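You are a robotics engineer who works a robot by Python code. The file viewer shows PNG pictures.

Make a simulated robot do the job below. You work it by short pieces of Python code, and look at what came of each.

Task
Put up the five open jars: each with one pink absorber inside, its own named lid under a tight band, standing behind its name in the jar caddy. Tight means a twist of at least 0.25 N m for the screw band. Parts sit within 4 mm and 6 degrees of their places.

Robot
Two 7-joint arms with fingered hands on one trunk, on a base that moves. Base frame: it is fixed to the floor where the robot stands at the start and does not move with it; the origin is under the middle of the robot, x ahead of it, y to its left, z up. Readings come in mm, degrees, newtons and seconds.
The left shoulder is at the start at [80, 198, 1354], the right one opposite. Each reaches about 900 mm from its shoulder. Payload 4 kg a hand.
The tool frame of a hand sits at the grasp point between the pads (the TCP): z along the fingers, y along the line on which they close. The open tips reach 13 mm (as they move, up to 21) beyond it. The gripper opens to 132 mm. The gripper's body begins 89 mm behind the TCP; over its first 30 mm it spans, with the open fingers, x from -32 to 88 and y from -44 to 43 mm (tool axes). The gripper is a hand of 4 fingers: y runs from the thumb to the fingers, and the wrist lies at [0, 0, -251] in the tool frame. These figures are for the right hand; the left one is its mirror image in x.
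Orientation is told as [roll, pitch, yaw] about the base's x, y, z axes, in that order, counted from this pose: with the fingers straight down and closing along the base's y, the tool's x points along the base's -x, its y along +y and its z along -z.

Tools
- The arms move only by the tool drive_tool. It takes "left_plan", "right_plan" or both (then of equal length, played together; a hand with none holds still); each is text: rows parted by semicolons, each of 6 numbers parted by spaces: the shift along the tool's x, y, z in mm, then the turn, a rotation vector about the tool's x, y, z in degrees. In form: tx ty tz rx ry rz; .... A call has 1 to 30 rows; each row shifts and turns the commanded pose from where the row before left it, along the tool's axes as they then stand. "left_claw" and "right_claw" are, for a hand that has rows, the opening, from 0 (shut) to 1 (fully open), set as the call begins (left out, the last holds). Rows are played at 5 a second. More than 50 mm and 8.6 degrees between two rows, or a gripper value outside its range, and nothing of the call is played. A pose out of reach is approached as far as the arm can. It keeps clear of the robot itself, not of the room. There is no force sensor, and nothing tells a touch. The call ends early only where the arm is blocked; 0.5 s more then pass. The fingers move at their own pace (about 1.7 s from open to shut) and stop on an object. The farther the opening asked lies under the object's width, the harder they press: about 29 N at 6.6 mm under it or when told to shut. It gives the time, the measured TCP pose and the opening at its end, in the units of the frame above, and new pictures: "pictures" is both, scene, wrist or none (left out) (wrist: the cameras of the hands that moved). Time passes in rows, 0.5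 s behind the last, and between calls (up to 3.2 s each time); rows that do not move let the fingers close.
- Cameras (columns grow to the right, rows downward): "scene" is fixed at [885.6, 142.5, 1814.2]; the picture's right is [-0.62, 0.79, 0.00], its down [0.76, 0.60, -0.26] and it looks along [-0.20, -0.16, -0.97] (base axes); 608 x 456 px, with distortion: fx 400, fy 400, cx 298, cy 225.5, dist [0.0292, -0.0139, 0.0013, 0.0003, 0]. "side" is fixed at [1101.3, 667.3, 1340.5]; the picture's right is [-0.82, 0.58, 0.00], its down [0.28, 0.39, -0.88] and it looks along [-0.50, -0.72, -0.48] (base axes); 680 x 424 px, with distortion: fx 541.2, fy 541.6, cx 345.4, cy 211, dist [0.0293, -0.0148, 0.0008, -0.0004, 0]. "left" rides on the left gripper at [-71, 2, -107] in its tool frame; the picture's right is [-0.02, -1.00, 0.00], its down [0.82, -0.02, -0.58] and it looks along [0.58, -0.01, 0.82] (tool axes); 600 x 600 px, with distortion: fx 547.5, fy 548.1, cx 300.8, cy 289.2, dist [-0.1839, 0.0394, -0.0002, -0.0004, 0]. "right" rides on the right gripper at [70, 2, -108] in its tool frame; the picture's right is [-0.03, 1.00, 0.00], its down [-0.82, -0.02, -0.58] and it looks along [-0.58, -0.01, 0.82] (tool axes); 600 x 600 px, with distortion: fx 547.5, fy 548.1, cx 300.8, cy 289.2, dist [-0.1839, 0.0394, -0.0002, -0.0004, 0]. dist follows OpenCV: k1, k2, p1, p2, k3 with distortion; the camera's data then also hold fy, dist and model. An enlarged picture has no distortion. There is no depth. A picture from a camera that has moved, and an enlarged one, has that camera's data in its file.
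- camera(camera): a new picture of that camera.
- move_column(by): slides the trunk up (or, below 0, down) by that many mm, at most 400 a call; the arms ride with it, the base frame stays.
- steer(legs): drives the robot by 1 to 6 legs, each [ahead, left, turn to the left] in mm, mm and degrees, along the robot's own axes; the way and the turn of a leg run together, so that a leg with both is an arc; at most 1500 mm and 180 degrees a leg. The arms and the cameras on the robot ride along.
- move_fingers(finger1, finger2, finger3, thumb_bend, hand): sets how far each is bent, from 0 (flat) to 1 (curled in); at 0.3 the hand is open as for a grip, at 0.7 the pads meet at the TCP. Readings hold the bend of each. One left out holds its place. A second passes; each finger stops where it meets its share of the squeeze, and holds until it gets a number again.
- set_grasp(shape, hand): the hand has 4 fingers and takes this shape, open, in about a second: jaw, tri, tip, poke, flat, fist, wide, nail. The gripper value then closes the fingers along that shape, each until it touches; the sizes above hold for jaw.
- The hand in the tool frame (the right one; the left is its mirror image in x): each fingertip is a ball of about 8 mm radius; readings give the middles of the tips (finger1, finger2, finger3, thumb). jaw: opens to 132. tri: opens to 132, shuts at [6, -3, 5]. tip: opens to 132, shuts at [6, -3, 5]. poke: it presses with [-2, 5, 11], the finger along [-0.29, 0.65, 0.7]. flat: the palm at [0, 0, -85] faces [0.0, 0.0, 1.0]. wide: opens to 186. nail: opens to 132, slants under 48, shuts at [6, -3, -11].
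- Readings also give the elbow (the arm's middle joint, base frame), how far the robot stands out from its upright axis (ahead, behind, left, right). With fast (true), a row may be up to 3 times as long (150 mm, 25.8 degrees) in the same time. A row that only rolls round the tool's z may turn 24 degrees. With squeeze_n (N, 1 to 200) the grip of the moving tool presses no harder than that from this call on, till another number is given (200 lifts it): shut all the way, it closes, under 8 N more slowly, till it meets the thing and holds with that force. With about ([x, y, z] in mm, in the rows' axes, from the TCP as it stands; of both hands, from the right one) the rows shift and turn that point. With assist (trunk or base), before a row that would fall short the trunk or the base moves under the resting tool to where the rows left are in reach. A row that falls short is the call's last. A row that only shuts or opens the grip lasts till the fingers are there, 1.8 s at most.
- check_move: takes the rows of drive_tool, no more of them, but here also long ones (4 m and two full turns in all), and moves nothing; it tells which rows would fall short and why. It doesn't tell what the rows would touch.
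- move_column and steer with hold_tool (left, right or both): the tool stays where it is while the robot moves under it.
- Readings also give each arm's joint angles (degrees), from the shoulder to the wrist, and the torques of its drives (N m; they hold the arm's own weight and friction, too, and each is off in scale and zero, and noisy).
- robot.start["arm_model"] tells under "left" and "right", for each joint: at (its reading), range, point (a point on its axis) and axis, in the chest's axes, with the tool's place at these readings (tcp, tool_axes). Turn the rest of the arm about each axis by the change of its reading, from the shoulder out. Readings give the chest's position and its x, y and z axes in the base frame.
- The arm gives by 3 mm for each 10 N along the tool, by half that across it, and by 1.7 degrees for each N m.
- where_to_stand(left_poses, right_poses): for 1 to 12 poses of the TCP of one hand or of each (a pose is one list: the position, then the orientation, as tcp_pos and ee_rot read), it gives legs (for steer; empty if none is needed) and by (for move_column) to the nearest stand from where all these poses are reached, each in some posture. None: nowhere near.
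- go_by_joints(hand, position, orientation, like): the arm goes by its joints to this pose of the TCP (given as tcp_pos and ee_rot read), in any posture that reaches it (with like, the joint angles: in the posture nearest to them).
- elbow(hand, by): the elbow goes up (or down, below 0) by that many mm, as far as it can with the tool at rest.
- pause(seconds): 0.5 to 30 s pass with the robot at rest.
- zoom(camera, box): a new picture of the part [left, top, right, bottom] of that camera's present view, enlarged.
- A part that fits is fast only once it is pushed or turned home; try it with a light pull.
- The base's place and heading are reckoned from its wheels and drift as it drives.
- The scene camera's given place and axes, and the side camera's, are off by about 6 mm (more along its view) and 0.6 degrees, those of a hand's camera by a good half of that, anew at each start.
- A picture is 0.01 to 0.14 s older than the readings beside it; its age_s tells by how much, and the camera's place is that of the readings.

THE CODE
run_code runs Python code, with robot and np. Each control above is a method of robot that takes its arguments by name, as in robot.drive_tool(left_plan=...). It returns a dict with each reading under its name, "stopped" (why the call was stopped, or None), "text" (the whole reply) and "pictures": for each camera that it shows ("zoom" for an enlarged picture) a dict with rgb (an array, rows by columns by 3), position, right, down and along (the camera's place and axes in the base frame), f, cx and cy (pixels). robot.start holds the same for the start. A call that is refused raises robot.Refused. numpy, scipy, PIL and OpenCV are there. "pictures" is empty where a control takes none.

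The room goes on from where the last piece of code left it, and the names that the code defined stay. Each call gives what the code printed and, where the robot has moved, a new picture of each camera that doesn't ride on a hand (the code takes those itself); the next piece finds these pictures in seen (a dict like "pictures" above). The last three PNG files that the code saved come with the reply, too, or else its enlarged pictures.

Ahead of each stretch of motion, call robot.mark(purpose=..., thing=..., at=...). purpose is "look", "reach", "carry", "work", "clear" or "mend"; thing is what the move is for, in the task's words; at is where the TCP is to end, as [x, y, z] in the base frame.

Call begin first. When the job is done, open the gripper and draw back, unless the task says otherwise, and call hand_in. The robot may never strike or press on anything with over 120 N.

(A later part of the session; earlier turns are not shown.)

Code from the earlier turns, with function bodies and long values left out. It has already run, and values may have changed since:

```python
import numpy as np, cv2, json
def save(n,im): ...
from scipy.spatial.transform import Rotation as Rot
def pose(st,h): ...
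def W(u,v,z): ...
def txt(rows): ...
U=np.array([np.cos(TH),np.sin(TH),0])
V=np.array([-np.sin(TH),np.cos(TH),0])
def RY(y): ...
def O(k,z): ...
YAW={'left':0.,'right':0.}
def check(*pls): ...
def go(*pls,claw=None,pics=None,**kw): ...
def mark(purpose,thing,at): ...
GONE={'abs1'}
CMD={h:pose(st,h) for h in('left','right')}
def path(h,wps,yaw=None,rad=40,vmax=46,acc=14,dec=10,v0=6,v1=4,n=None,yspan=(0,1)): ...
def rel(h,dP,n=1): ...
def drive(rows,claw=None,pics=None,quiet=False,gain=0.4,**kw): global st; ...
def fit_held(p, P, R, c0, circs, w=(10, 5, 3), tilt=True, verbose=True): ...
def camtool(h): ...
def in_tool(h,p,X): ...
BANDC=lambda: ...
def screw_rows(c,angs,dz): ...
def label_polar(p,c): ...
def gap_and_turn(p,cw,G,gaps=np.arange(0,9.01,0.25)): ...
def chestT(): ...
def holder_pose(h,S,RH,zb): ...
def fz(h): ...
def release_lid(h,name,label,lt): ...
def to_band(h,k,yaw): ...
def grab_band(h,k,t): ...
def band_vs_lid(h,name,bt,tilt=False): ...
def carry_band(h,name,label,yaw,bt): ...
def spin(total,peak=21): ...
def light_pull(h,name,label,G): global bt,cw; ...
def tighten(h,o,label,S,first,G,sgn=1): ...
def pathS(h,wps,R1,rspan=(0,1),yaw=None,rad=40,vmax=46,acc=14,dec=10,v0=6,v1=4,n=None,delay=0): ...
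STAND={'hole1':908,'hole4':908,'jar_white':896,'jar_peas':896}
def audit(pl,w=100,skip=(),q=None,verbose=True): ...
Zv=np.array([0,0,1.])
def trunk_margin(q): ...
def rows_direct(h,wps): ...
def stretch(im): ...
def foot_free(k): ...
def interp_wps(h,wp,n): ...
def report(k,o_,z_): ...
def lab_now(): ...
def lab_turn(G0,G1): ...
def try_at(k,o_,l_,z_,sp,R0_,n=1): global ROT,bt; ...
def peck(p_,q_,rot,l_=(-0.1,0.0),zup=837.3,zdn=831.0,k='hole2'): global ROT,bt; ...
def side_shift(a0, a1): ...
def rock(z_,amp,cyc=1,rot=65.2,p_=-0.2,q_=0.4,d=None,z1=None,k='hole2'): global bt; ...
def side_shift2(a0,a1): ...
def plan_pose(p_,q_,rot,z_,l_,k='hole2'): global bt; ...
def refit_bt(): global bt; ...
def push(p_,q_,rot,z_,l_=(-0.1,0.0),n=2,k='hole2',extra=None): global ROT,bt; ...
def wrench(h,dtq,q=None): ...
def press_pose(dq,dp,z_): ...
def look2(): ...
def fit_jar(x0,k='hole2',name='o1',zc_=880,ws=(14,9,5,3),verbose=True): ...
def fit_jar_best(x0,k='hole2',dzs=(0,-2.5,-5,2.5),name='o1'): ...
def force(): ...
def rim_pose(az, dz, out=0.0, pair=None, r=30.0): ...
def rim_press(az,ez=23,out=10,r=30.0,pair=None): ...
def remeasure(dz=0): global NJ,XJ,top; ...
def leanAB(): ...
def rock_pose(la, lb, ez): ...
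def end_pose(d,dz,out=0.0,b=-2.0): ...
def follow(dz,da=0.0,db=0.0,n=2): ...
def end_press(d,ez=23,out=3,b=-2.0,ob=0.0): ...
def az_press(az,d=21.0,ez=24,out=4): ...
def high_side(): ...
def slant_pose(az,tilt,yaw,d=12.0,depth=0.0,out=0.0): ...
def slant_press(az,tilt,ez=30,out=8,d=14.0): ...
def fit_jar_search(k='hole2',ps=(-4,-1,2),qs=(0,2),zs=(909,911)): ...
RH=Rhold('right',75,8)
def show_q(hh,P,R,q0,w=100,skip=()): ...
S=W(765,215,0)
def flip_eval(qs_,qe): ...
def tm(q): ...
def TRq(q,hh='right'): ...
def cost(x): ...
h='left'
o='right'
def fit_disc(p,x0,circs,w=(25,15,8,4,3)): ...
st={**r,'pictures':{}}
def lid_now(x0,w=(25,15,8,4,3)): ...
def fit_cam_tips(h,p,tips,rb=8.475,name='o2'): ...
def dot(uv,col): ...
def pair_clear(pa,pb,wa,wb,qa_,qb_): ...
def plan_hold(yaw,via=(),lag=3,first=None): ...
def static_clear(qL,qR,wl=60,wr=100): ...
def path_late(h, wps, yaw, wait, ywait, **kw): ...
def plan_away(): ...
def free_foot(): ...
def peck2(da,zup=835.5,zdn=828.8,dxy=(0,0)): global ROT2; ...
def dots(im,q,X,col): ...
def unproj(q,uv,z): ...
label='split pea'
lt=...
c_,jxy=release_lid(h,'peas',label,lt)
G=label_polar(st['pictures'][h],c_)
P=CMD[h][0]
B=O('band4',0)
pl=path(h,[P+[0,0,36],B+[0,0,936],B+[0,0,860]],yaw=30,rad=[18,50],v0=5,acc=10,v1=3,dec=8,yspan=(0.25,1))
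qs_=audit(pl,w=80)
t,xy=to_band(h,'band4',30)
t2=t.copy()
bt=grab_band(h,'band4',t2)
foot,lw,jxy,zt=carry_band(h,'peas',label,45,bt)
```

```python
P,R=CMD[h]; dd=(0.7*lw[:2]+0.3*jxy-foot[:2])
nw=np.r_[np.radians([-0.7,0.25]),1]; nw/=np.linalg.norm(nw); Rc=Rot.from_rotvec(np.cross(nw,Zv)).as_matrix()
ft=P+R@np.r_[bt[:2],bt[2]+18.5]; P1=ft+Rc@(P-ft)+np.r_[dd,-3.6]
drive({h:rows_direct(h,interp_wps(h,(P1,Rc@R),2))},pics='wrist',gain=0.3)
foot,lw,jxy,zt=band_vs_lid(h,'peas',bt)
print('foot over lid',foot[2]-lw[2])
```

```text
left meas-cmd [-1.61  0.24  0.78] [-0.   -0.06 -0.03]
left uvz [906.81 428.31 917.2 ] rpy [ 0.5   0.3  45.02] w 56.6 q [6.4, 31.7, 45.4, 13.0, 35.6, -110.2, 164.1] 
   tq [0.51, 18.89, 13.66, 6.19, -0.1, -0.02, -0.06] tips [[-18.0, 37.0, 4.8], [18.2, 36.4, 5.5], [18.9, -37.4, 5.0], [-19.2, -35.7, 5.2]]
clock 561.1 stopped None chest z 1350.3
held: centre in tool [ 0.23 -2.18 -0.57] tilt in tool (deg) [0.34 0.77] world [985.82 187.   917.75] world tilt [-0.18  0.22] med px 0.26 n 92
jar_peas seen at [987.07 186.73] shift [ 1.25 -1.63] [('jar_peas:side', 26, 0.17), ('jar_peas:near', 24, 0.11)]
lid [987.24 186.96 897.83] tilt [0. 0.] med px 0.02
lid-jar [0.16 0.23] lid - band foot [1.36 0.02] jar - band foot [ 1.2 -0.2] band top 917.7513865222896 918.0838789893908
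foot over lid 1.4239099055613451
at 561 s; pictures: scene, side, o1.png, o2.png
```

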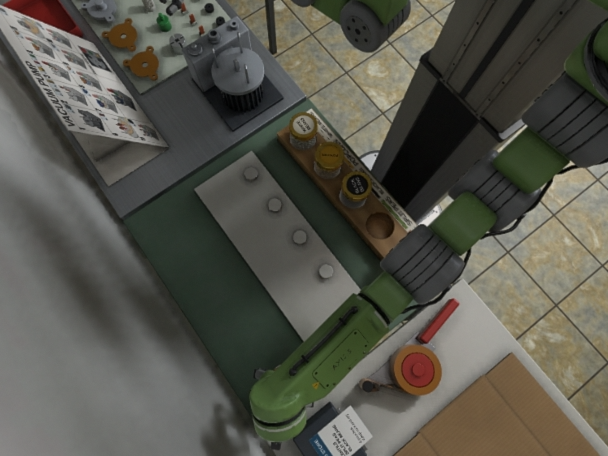

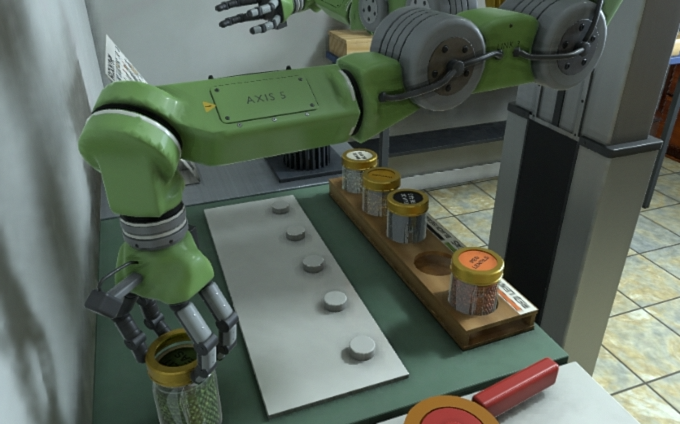

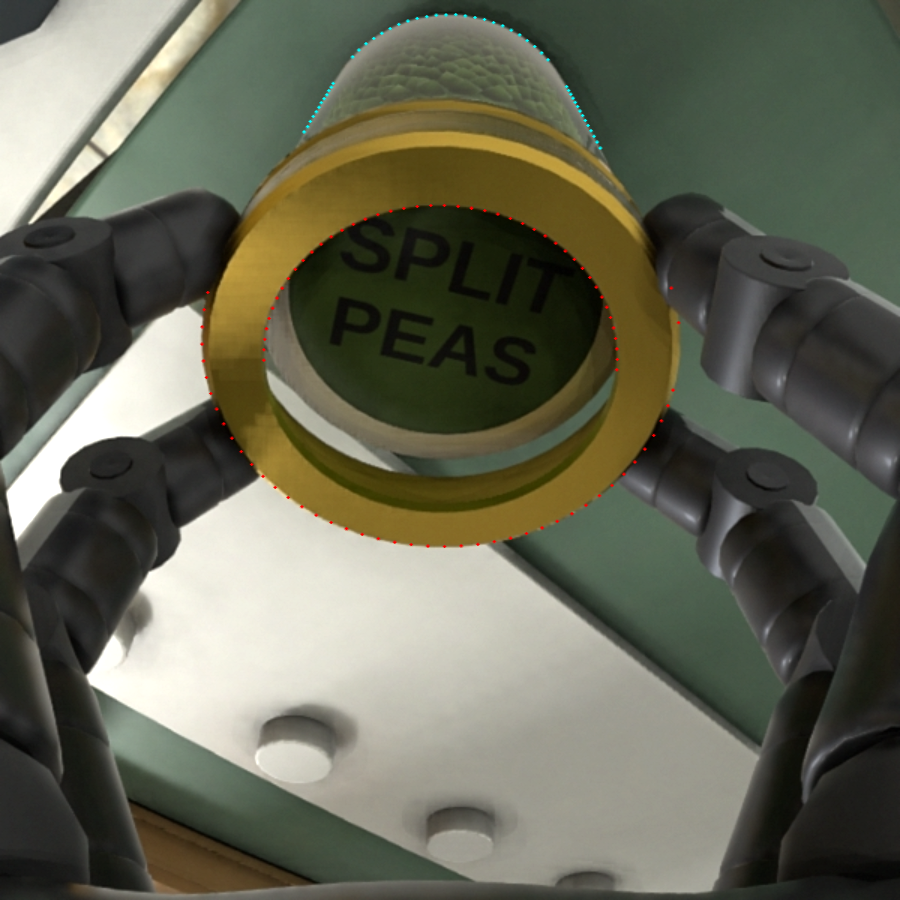

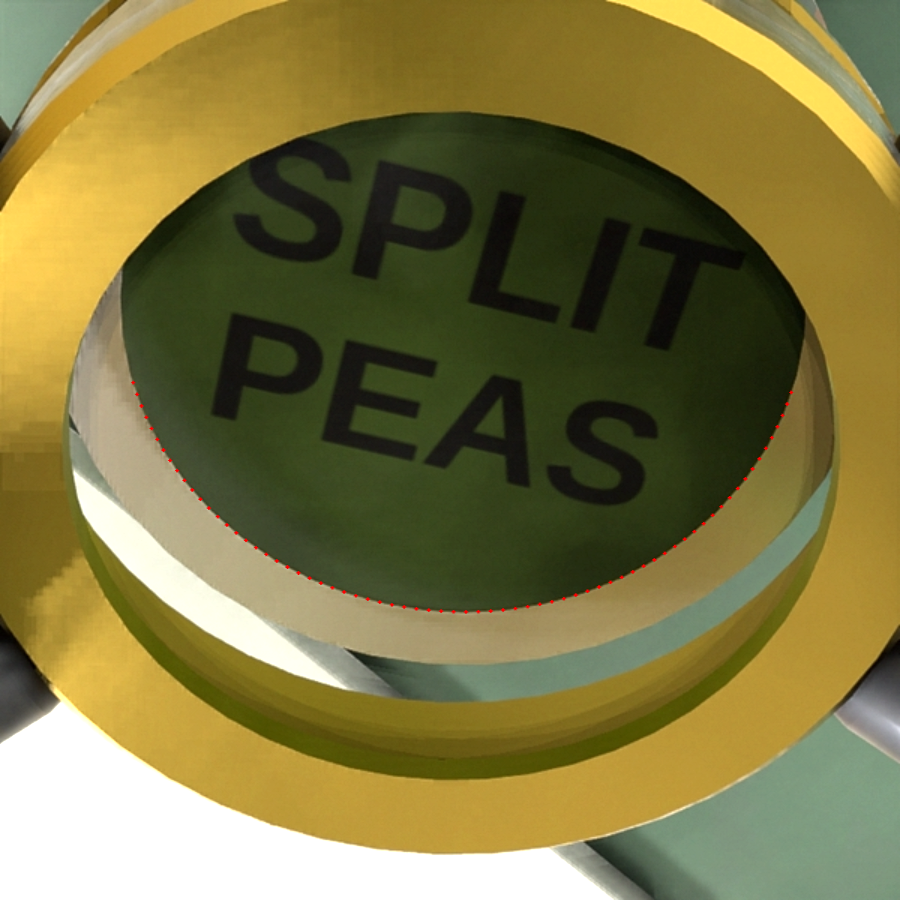

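```python
dd=(0.7*lw[:2]+0.3*jxy-foot[:2])*0.9
drive({h:rel(h,np.r_[dd,-0.3])},pics='wrist',gain=0.3)
foot,lw,jxy,zt=band_vs_lid(h,'peas',bt)
print('foot over lid',foot[2]-lw[2])
```

```text
left meas-cmd [ 0.79 -0.69  0.55] [-0.21 -0.28  0.08]
left uvz [910.03 428.21 916.9 ] rpy [ 0.2   0.2  45.12] w 56.6 q [6.3, 32.5, 44.5, 12.8, 35.4, -109.7, 163.9] 
   tq [0.38, 18.91, 13.98, 6.24, -0.1, -0.15, 0.01] tips [[-18.0, 37.0, 4.8], [18.2, 36.4, 5.5], [18.9, -37.4, 5.0], [-19.2, -35.7, 5.2]]
clock 561.8 stopped None chest z 1350.3
held: centre in tool [ 2.    0.36 -1.44] tilt in tool (deg) [0.17 0.56] world [986.11 187.39 918.35] world tilt [-0.16  0.32] med px 0.28 n 92
jar_peas seen at [985.41 187.42] shift [-0.42 -0.93] [('jar_peas:side', 27, 0.2), ('jar_peas:near', 24, 0.09)]
lid [985.44 187.76 898.56] tilt [-0.  0.] med px 0.04
lid-jar [0.04 0.33] lid - band foot [-0.71  0.47] jar - band foot [-0.75  0.14] band top 918.3531092682686 918.2347403623801
foot over lid 1.2943375763869653
at 562 s; pictures: scene, side, o1.png, o2.png
```

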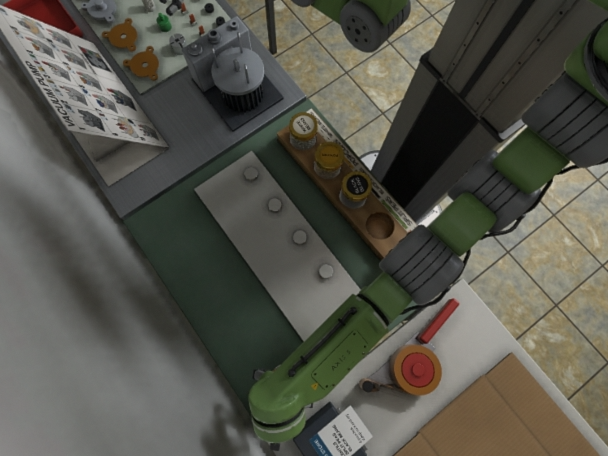

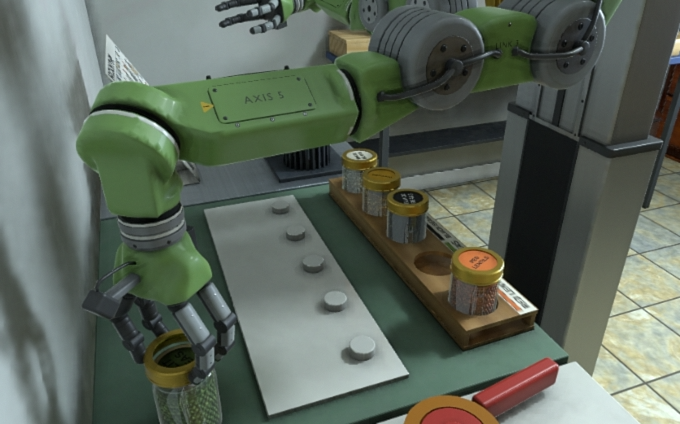

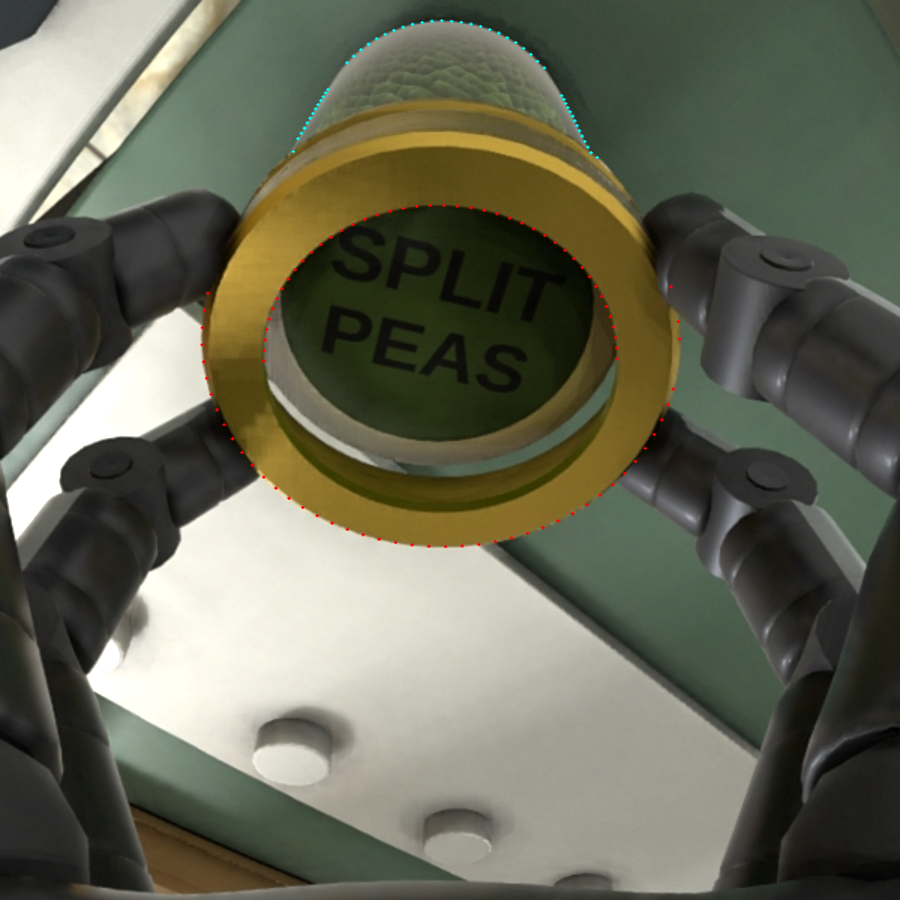

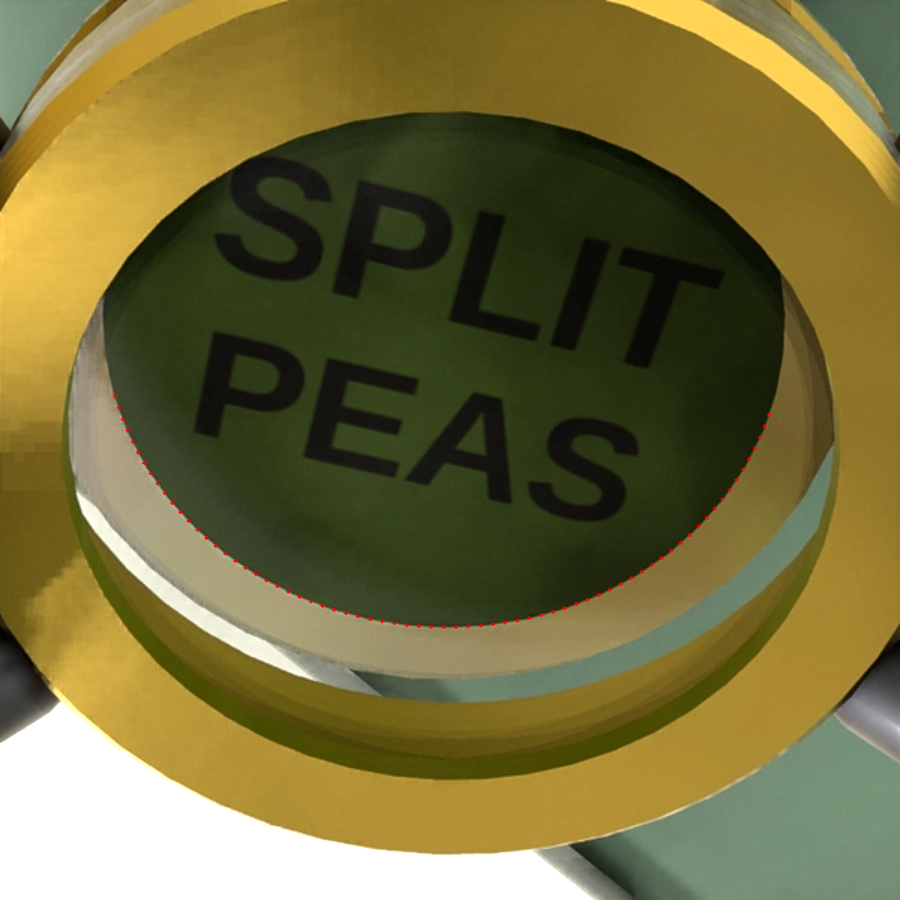

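```python
z0=fz(h); tq0=np.array(st[h+'_joint torques'])
drive({h:rel(h,[-0.25,0.3,-0.7])+rel(h,[0,0,-4.6],3)},pics='wrist',gain=0); print('give',round(fz(h)-z0,1),'dtq',np.array(st[h+'_joint torques'])-tq0)
foot,lw,jxy,zt=band_vs_lid(h,'peas',bt,tilt=True)
print('band top over lid',foot[2]+18.5-lw[2])
```

```text
left meas-cmd [ 0.2  -0.79  0.58] [-0.14 -0.2   0.06]
left uvz [909.45 428.06 911.8 ] rpy [ 0.2   0.2  45.12] w 56.6 q [6.5, 32.2, 44.1, 13.0, 35.1, -109.0, 163.4] 
   tq [0.26, 19.19, 13.75, 6.36, -0.15, -0.03, -0.04] tips [[-18.0, 37.0, 4.8], [18.2, 36.4, 5.5], [18.9, -37.4, 5.0], [-19.2, -35.7, 5.2]]
clock 562.8 stopped None chest z 1350.3
give 0.2 dtq [-0.12  0.28 -0.23  0.12 -0.05  0.12 -0.05]
held: centre in tool [ 2.    1.35 -1.6 ] tilt in tool (deg) [0.28 0.54] world [984.99 188.24 913.41] world tilt [-0.24  0.25] med px 0.29 n 94
jar_peas seen at [985.23 187.04] shift [-0.59 -1.32] [('jar_peas:side', 27, 0.12), ('jar_peas:near', 24, 0.09)]
lid [985.29 187.35 898.82] tilt [-0.09  0.01] med px 0.03
lid-jar [0.07 0.32] lid - band foot [ 0.22 -0.8 ] jar - band foot [ 0.16 -1.12] band top 913.4111154744617 913.2137434654767
band top over lid 14.588659424177195
at 563 s; pictures: scene, side, o1.png, o2.png
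```

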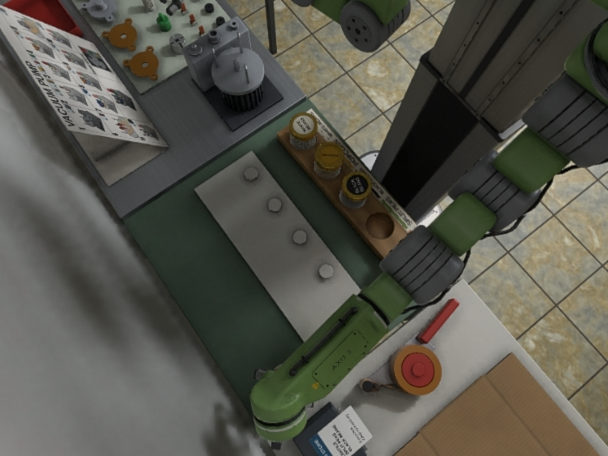

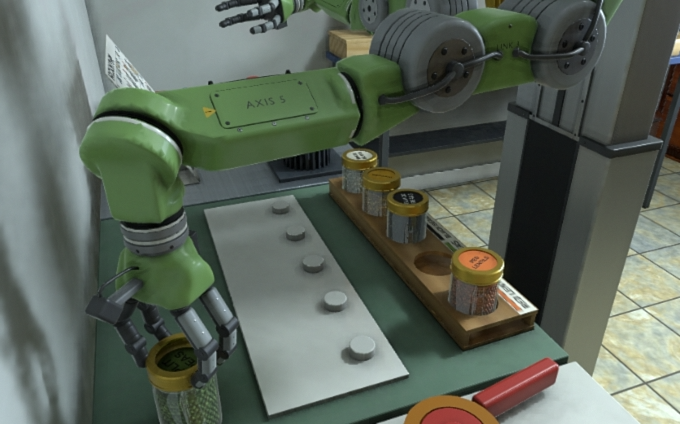

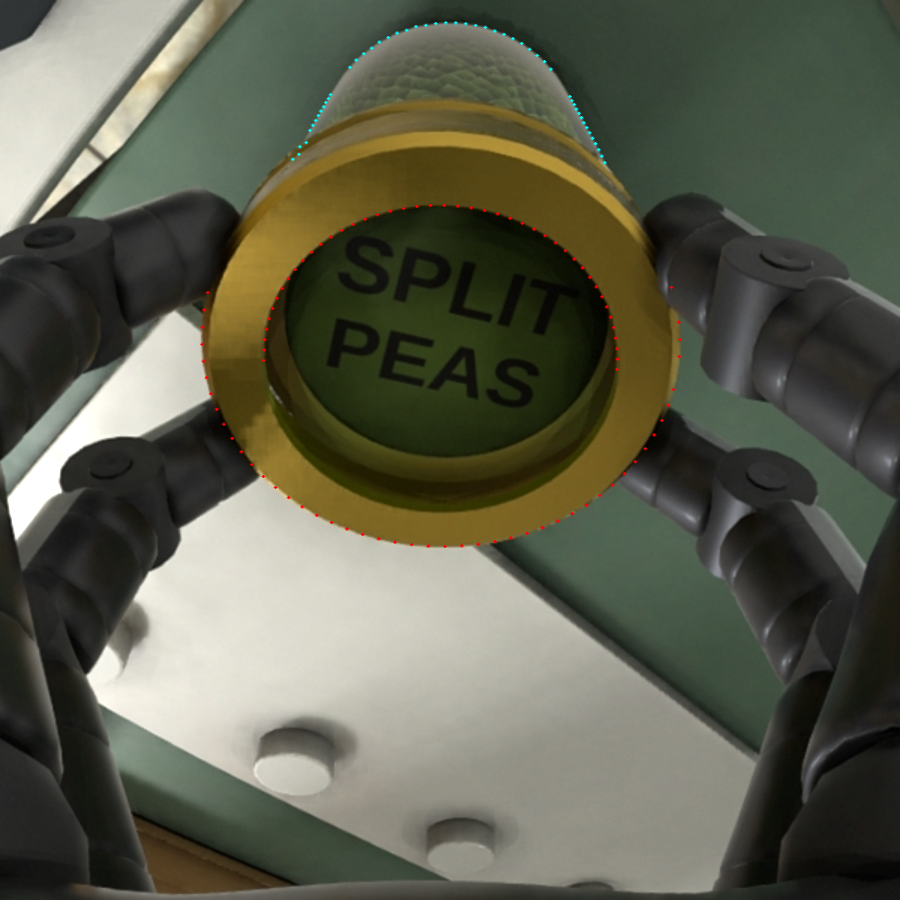

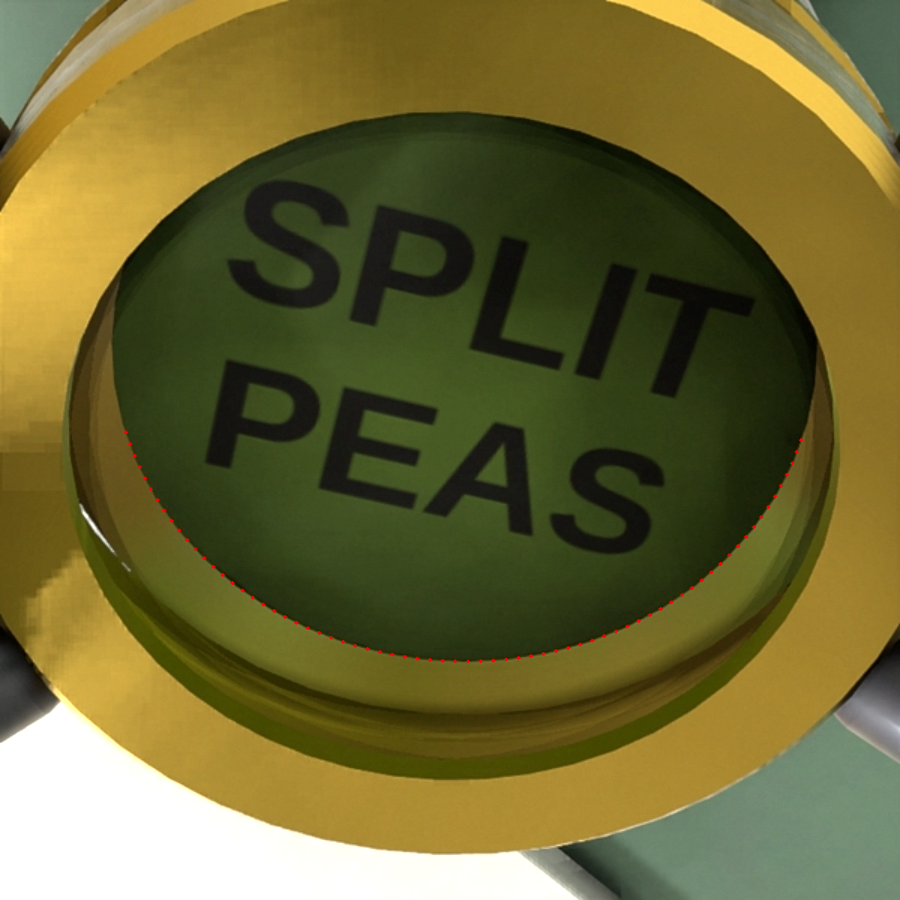

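```python
mark('work','screw band on the %s jar'%label,O('jar_peas',900))
total=328; dz=(foot[2]+18.5-lw[2])-7.3+3.2
rows=rel(h,[0.1,-0.5,-dz*.45])+rel(h,[0,0,-dz*.35])+rel(h,[0,0,-dz*.2])+screw_rows(bt,spin(total),total/360*4+0.8)
c_=robot.check_move(**{h+'_plan':txt(rows)})['text'].split('\n')[0]; print(c_); assert 'short' not in c_,c_
drive({h:rows},pics='wrist',gain=0); YAW[h]-=total
p=st['pictures'][h]; P,R=pose(st,h); camtool(h); ct,nt,cw,im=fit_held(p,P,R,P+R@bt,BANDC(),w=(10,6,3)); save('o1',im); print('band in tool',in_tool(h,p,cw))
best=gap_and_turn(p,cw,G)
```

```text
every row is in reach
left meas-cmd [-0.2   1.74  3.51] [ 0.06 -0.39  0.36]
left uvz [908.32 430.46 899.8 ] rpy [ 0.2  -0.2  77.42] w 56.6 q [6.3, 37.6, 16.0, 43.9, 41.2, -120.8, -158.0] 
   tq [-0.04, 16.63, 10.56, 5.29, -0.15, 0.42, -0.08] tips [[-18.0, 37.0, 4.8], [18.2, 36.4, 5.5], [18.9, -37.4, 5.0], [-19.2, -35.7, 5.2]]
clock 567.4 stopped None chest z 1351.0
held: centre in tool [ 1.35 -0.47 -2.12] tilt in tool (deg) [0.35 0.16] world [986.71 189.27 901.91] world tilt [-0.22 -0.51] med px 0.27 n 95
band in tool [ 0.66  0.62 -2.02]
band top over lid 3.75 mm, lid turned -10.5 deg (corr 0.99)
at 567 s; pictures: scene, side, o1.png
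```

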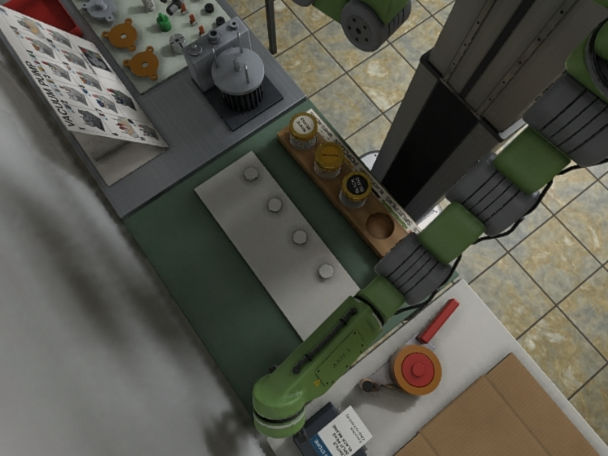

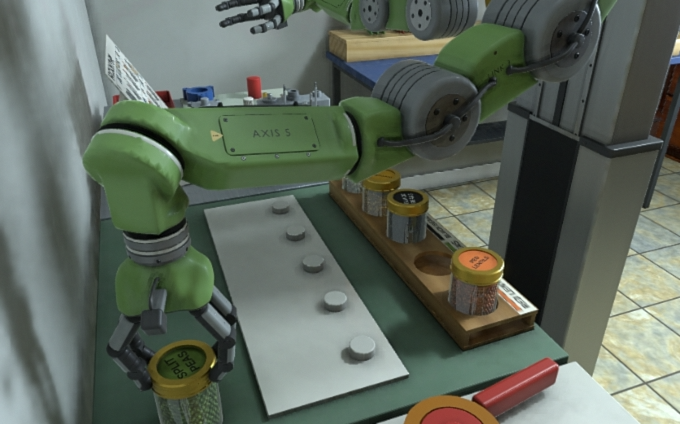

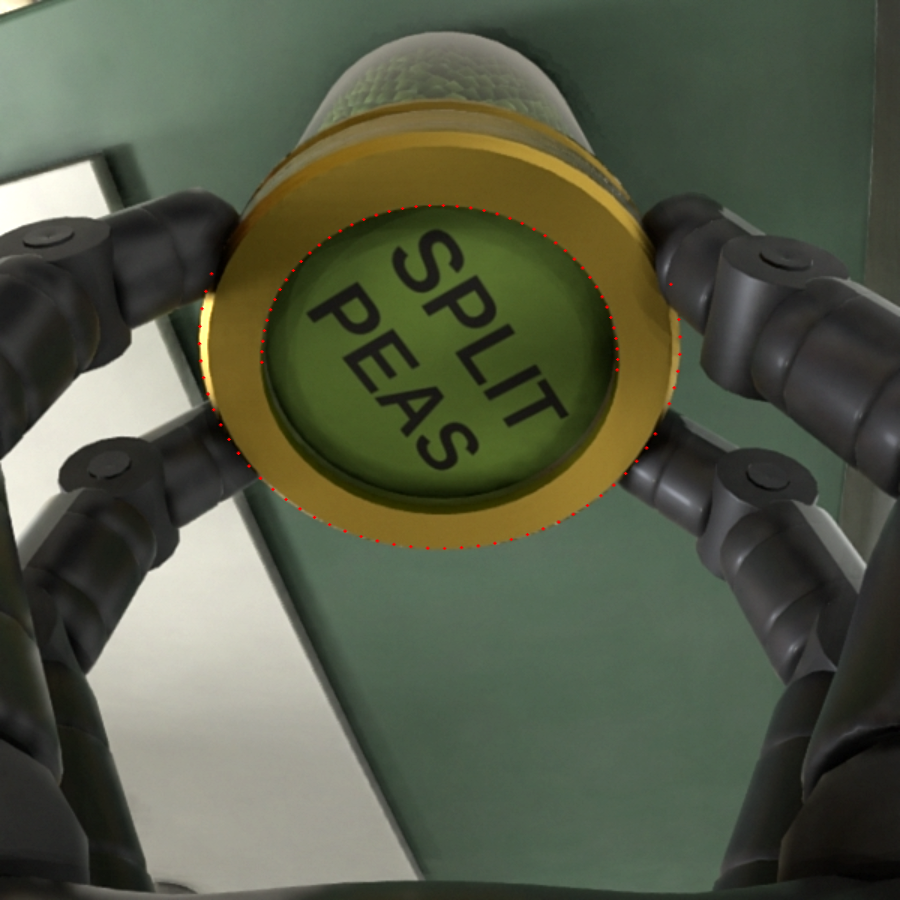

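```python
best=light_pull(h,'peas',label,G); print(bt)
bt=np.array([0.75,0.6,-1.5])
STAND.pop('jar_peas',None); GONE.add('jar_peas'); c,A=chestT(); print(YAW)
def plan_hold(yaw,lag=2):
    ax=RH[:,2]*[1,1,0]; ax/=np.linalg.norm(ax); P=CMD[h][0]; zt=900+98.5+1.2+bt[2]-1.0
    E=S+[0,0,zt]-RY(yaw)@np.r_[bt[:2],0]
    HP=holder_pose(o,S,RH,900)+1.5*ax; kw=dict(rad=[150,110,45],vmax=42,acc=7,dec=3,v0=4,v1=2,rspan=(0,0.62))
    wp=[W(745,-200,1140),HP-165*ax+20*U+[0,0,150],HP-72*ax+[0,0,14],HP]
    ph=pathS(o,wp,RH,**kw)
    pw=path(h,[P+[0,0,80]-22*U-10*V,E+60*ax,E],yaw,rad=60,vmax=36,acc=8,dec=6,v0=5,v1=3,n=len(ph['wps'])-lag)
    return pw,ph
pw,ph=plan_hold(-135)
qa_=audit(pw,w=58); qb_=audit(ph,w=100)
print([trunk_margin(q) for q in qa_]); print([trunk_margin(q) for q in qb_])
print(pair_clear(pw,ph,58,100,qa_,qb_))
print(check(pw,ph))
```

```text
left meas-cmd [-1.3   1.34 -2.3 ] [ 0.06  0.06 -0.04]
left uvz [907.35 429.8  906.5 ] rpy [ 0.6   0.   77.02] w 56.6 q [6.3, 37.1, 17.6, 44.1, 42.6, -123.2, -156.9] 
   tq [0.43, 22.13, 14.92, 7.17, -0.21, 0.01, -0.01] tips [[-18.0, 37.0, 4.8], [18.2, 36.4, 5.5], [18.9, -37.4, 5.0], [-19.2, -35.7, 5.2]]
clock 568.4 stopped None chest z 1348.8
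held: centre in tool [ 1.12 -1.44 -2.4 ] tilt in tool (deg) [0.72 0.16] world [986.58 188.63 908.88] world tilt [ 0.06 -0.84] med px 0.23 n 94
band top over lid 3.75 mm, lid turned -11.0 deg (corr 0.99)
[ 0.64  0.51 -1.64]
{'left': -283, 'right': 85}
left n 24 end q [ -20.  -11.   93.   25.   51. -136.   26.] err 0.0 {'wall': (70, 0)}
right n 26 end q [ -1. -24.  64.  34. 112. -86.  10.] err 0.0 {'hole0': (68, 25), 'pump': (33, 16), 'sign': (68, 7)}
[207, 205, 201, 197, 192, 184, 175, 162, 149, 135, 122, 109, 97, 87, 78, 73, 69, 67, 66, 66, 66, 67, 67, 67]
[47, 51, 52, 50, 45, 37, 30, 23, 17, 11, 7, 4, 3, 6, 11, 18, 21, 24, 27, 29, 30, 31, 31, 33, 34, 34]
[(345, 749), (345, 745), (343, 737), (339, 721), (334, 686), (326, 641), (319, 591), (311, 537), (303, 483), (296, 429), (289, 375), (283, 323), (247, 271), (200, 223), (157, 181), (124, 147), (96, 116), (77, 90), (60, 67), (42, 46), (30, 29), (23, 18), (21, 12), (21, 11), (22, 11), (23, 11)]
every row is in reach
at 568 s; pictures: scene, side, o1.png
```

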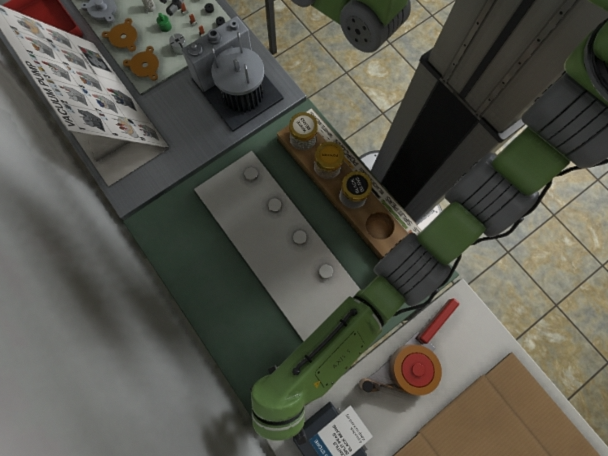

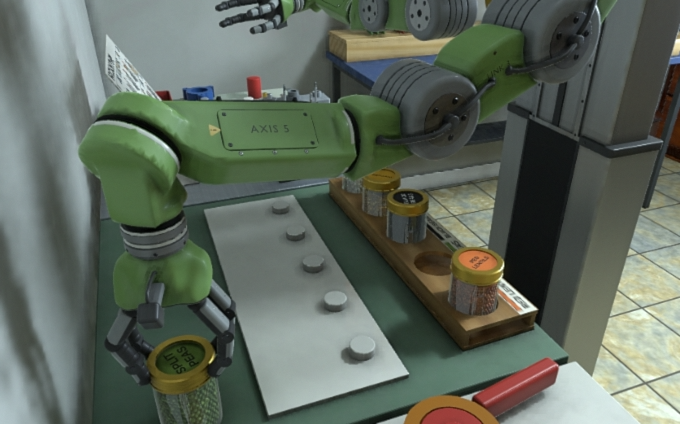

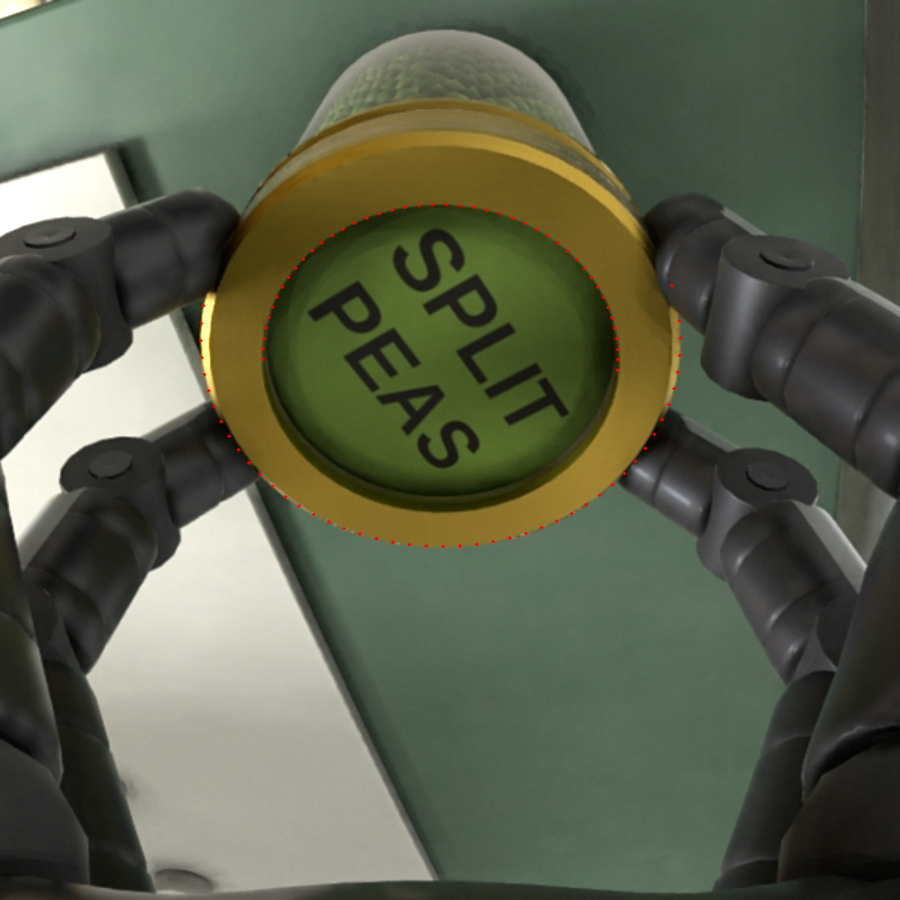

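```python
def plan_hold(yaw,lag=2,u1=795,du=50):
    ax=RH[:,2]*[1,1,0]; ax/=np.linalg.norm(ax); P=CMD[h][0]; zt=900+98.5+1.2+bt[2]-1.0
    E=S+[0,0,zt]-RY(yaw)@np.r_[bt[:2],0]
    HP=holder_pose(o,S,RH,900)+1.5*ax; kw=dict(rad=[150,110,45],vmax=42,acc=7,dec=3,v0=4,v1=2,rspan=(0.05,0.6))
    wp=[W(u1,-200,1145),HP-165*ax+du*U+[0,0,145],HP-72*ax+[0,0,14],HP]
    ph=pathS(o,wp,RH,**kw)
    pw=path(h,[P+[0,0,80]-22*U-10*V,E+60*ax,E],yaw,rad=60,vmax=36,acc=8,dec=6,v0=5,v1=3,n=len(ph['wps'])-lag)
    return pw,ph
pw,ph=plan_hold(-135)
qa_=audit(pw,w=58); qb_=audit(ph,w=100)
print([trunk_margin(q) for q in qb_]); print([q[:4].round(0).tolist() for q in qb_[::3]])
print(pair_clear(pw,ph,58,100,qa_,qb_))
print(check(pw,ph))
```

```text
left n 24 end q [ -20.  -11.   93.   25.   51. -136.   26.] err 0.0 {'wall': (70, 0)}
right n 26 end q [ -1. -24.  63.  34. 112. -86.  11.] err 0.0 {'hole0': (68, 25), 'pump': (41, 16), 'sign': (69, 7)}
[37, 40, 45, 49, 51, 52, 52, 51, 49, 44, 39, 33, 30, 29, 31, 32, 30, 29, 29, 30, 30, 31, 32, 33, 34, 35]
[[79.0, -4.0, 77.0, 24.0], [72.0, -6.0, 79.0, 24.0], [58.0, -13.0, 83.0, 28.0], [44.0, -22.0, 86.0, 34.0], [31.0, -31.0, 86.0, 39.0], [19.0, -30.0, 78.0, 38.0], [12.0, -30.0, 70.0, 37.0], [4.0, -27.0, 66.0, 36.0], [0.0, -24.0, 63.0, 35.0]]
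[(342, 747), (341, 741), (340, 733), (338, 720), (334, 685), (328, 640), (322, 591), (316, 537), (309, 482), (302, 427), (295, 374), (289, 321), (244, 269), (199, 220), (155, 178), (119, 143), (91, 112), (73, 88), (60, 66), (44, 46), (30, 30), (23, 18), (21, 12), (21, 11), (22, 11), (23, 11)]
every row is in reach
at 568 s; pictures: scene, side
```

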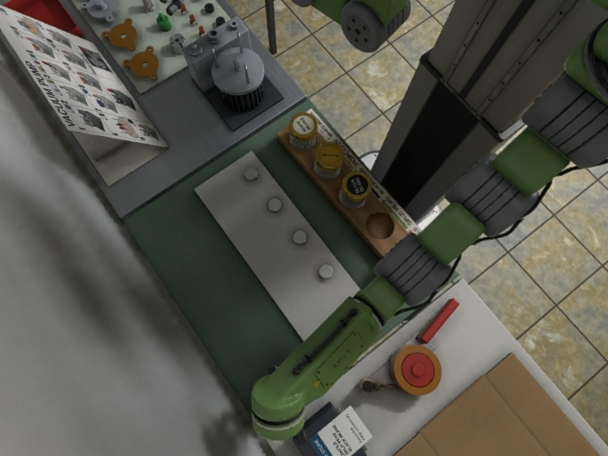

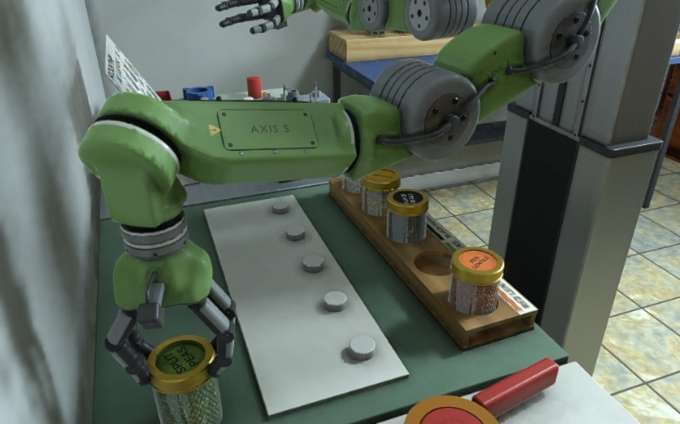

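```python
mark('carry','%s jar to the holding hand'%label,S+[0,0,997])
go(pw,ph,pics='wrist')
Pr,Rr=pose(st,h); Pl,Rl=pose(st,o); jc=Pr+Rr@np.r_[bt[:2],bt[2]+65.5]; j=Rl.T@(jc-Pl); print('jar axis in holder tool',j)
save('o1',np.clip(cv2.resize(st['pictures'][o]['rgb'],None,fx=1.5,fy=1.5)*1.4,0,255).astype(np.uint8))
```

```text
left meas-cmd [ 0.21 -0.75  0.9 ] [ 0.19 -0.12  0.12]
right meas-cmd [ 1.38 -0.23 -2.91] [0.05 0.08 0.01]
left uvz [764.44 214.21 998.1 ] rpy [  -0.1     0.2  -134.88] w 57.0 q [-20.1, -10.6, 92.8, 25.1, 51.5, -136.9, 26.5] 
   tq [0.32, 12.84, 15.41, 7.06, -0.08, -0.05, 0.0] tips [[-18.0, 35.7, 4.7], [18.2, 36.4, 5.5], [18.9, -37.4, 5.0], [-19.2, -35.7, 5.2]]
right uvz [766.02 213.69 930.5 ] rpy [  -0.7    82.   -105.68] w 99.1 q [-0.5, -23.1, 60.8, 37.4, 111.2, -86.4, 12.0] 
   tq [-0.52, 7.55, 15.54, 3.35, 0.64, 0.26, 0.23] tips [[17.1, 58.4, 6.1], [-18.3, 57.5, 5.2], [-18.0, -58.6, 6.1], [18.6, -57.7, 5.0]]
clock 574.8 stopped None chest z 1346.3
left rows 24 err [ 0.21 -0.76  0.9 ]
right rows 26 err [ 1.38 -0.24 -2.92]
jar axis in holder tool [ 3.66 -0.76  0.19]
at 575 s; pictures: scene, side, o1.png
```

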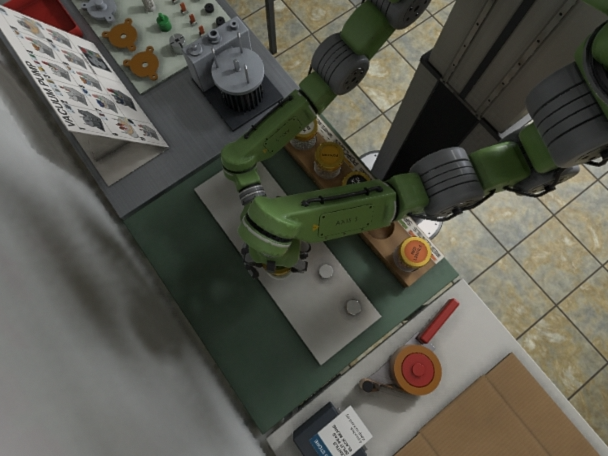

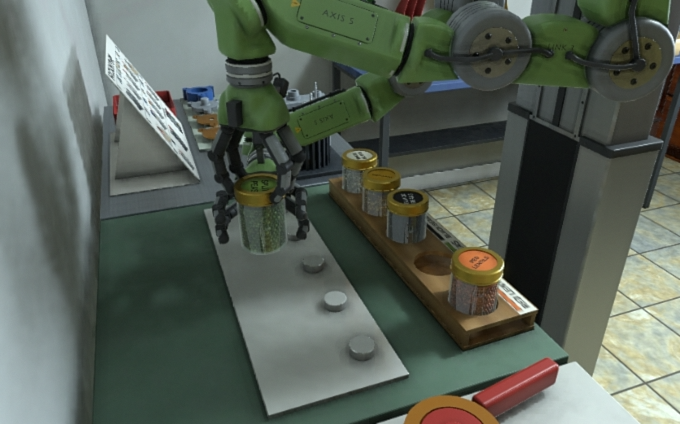

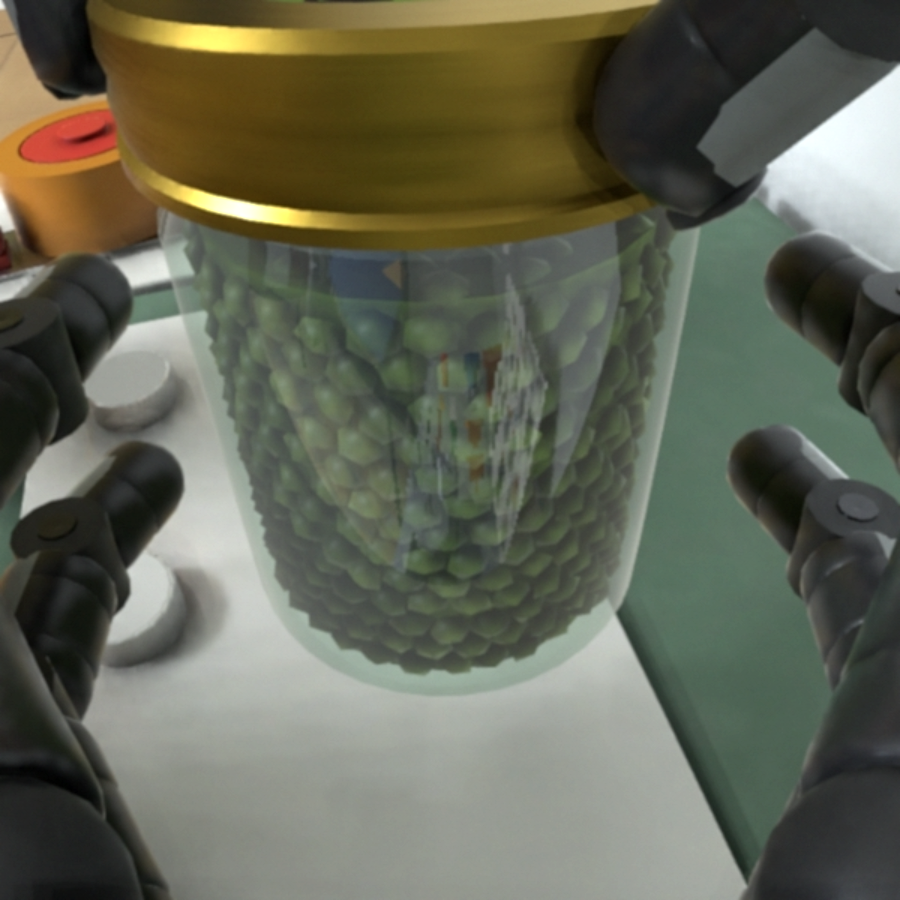

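```python
mark('work','screw band on the %s jar, held by the other hand'%label,S+[0,0,997])
drive({o:[np.array([1.0,-0.2,-0.8,0,0,0]),np.array([0.8,-0.1,-0.7,0,0,0])]},claw={o:80},gain=0.4,quiet=True)
p=tighten(h,o,label,S,136,G,sgn=-1)
save('o1',np.clip(cv2.resize(p['rgb'],None,fx=1.5,fy=1.5)*1.4,0,255).astype(np.uint8))
```

```text
holder width 61.9
tq right [-0.14, 7.66, 15.19, 3.14, 0.86, -0.13, 0.23] left [2.34, 14.82, 14.94, 6.55, -1.38, -0.85, -0.12] q7 -101.2
turned 136 twist 0.08
tq right [-0.69, 7.75, 16.12, 3.84, 0.76, -0.02, 0.23] left [1.68, 14.54, 15.93, 7.48, -1.12, -0.88, -0.27] q7 -110.0
turned 145.0 twist 0.23
tq right [-1.34, 6.63, 15.28, 3.61, 0.71, -0.35, 0.1] left [1.34, 14.13, 15.06, 7.01, -0.79, -1.03, -0.7] q7 -115.8
turned 152.6 twist 0.66
lid in world 134.0 (corr 0.91) hand yaw -286.4 (cmd -287.5) -> hand minus lid -420.4; band in tool [ 0.67  0.02 -1.83] tilt [-0.2  -0.33]
at 581 s; pictures: scene, side, o1.png
```

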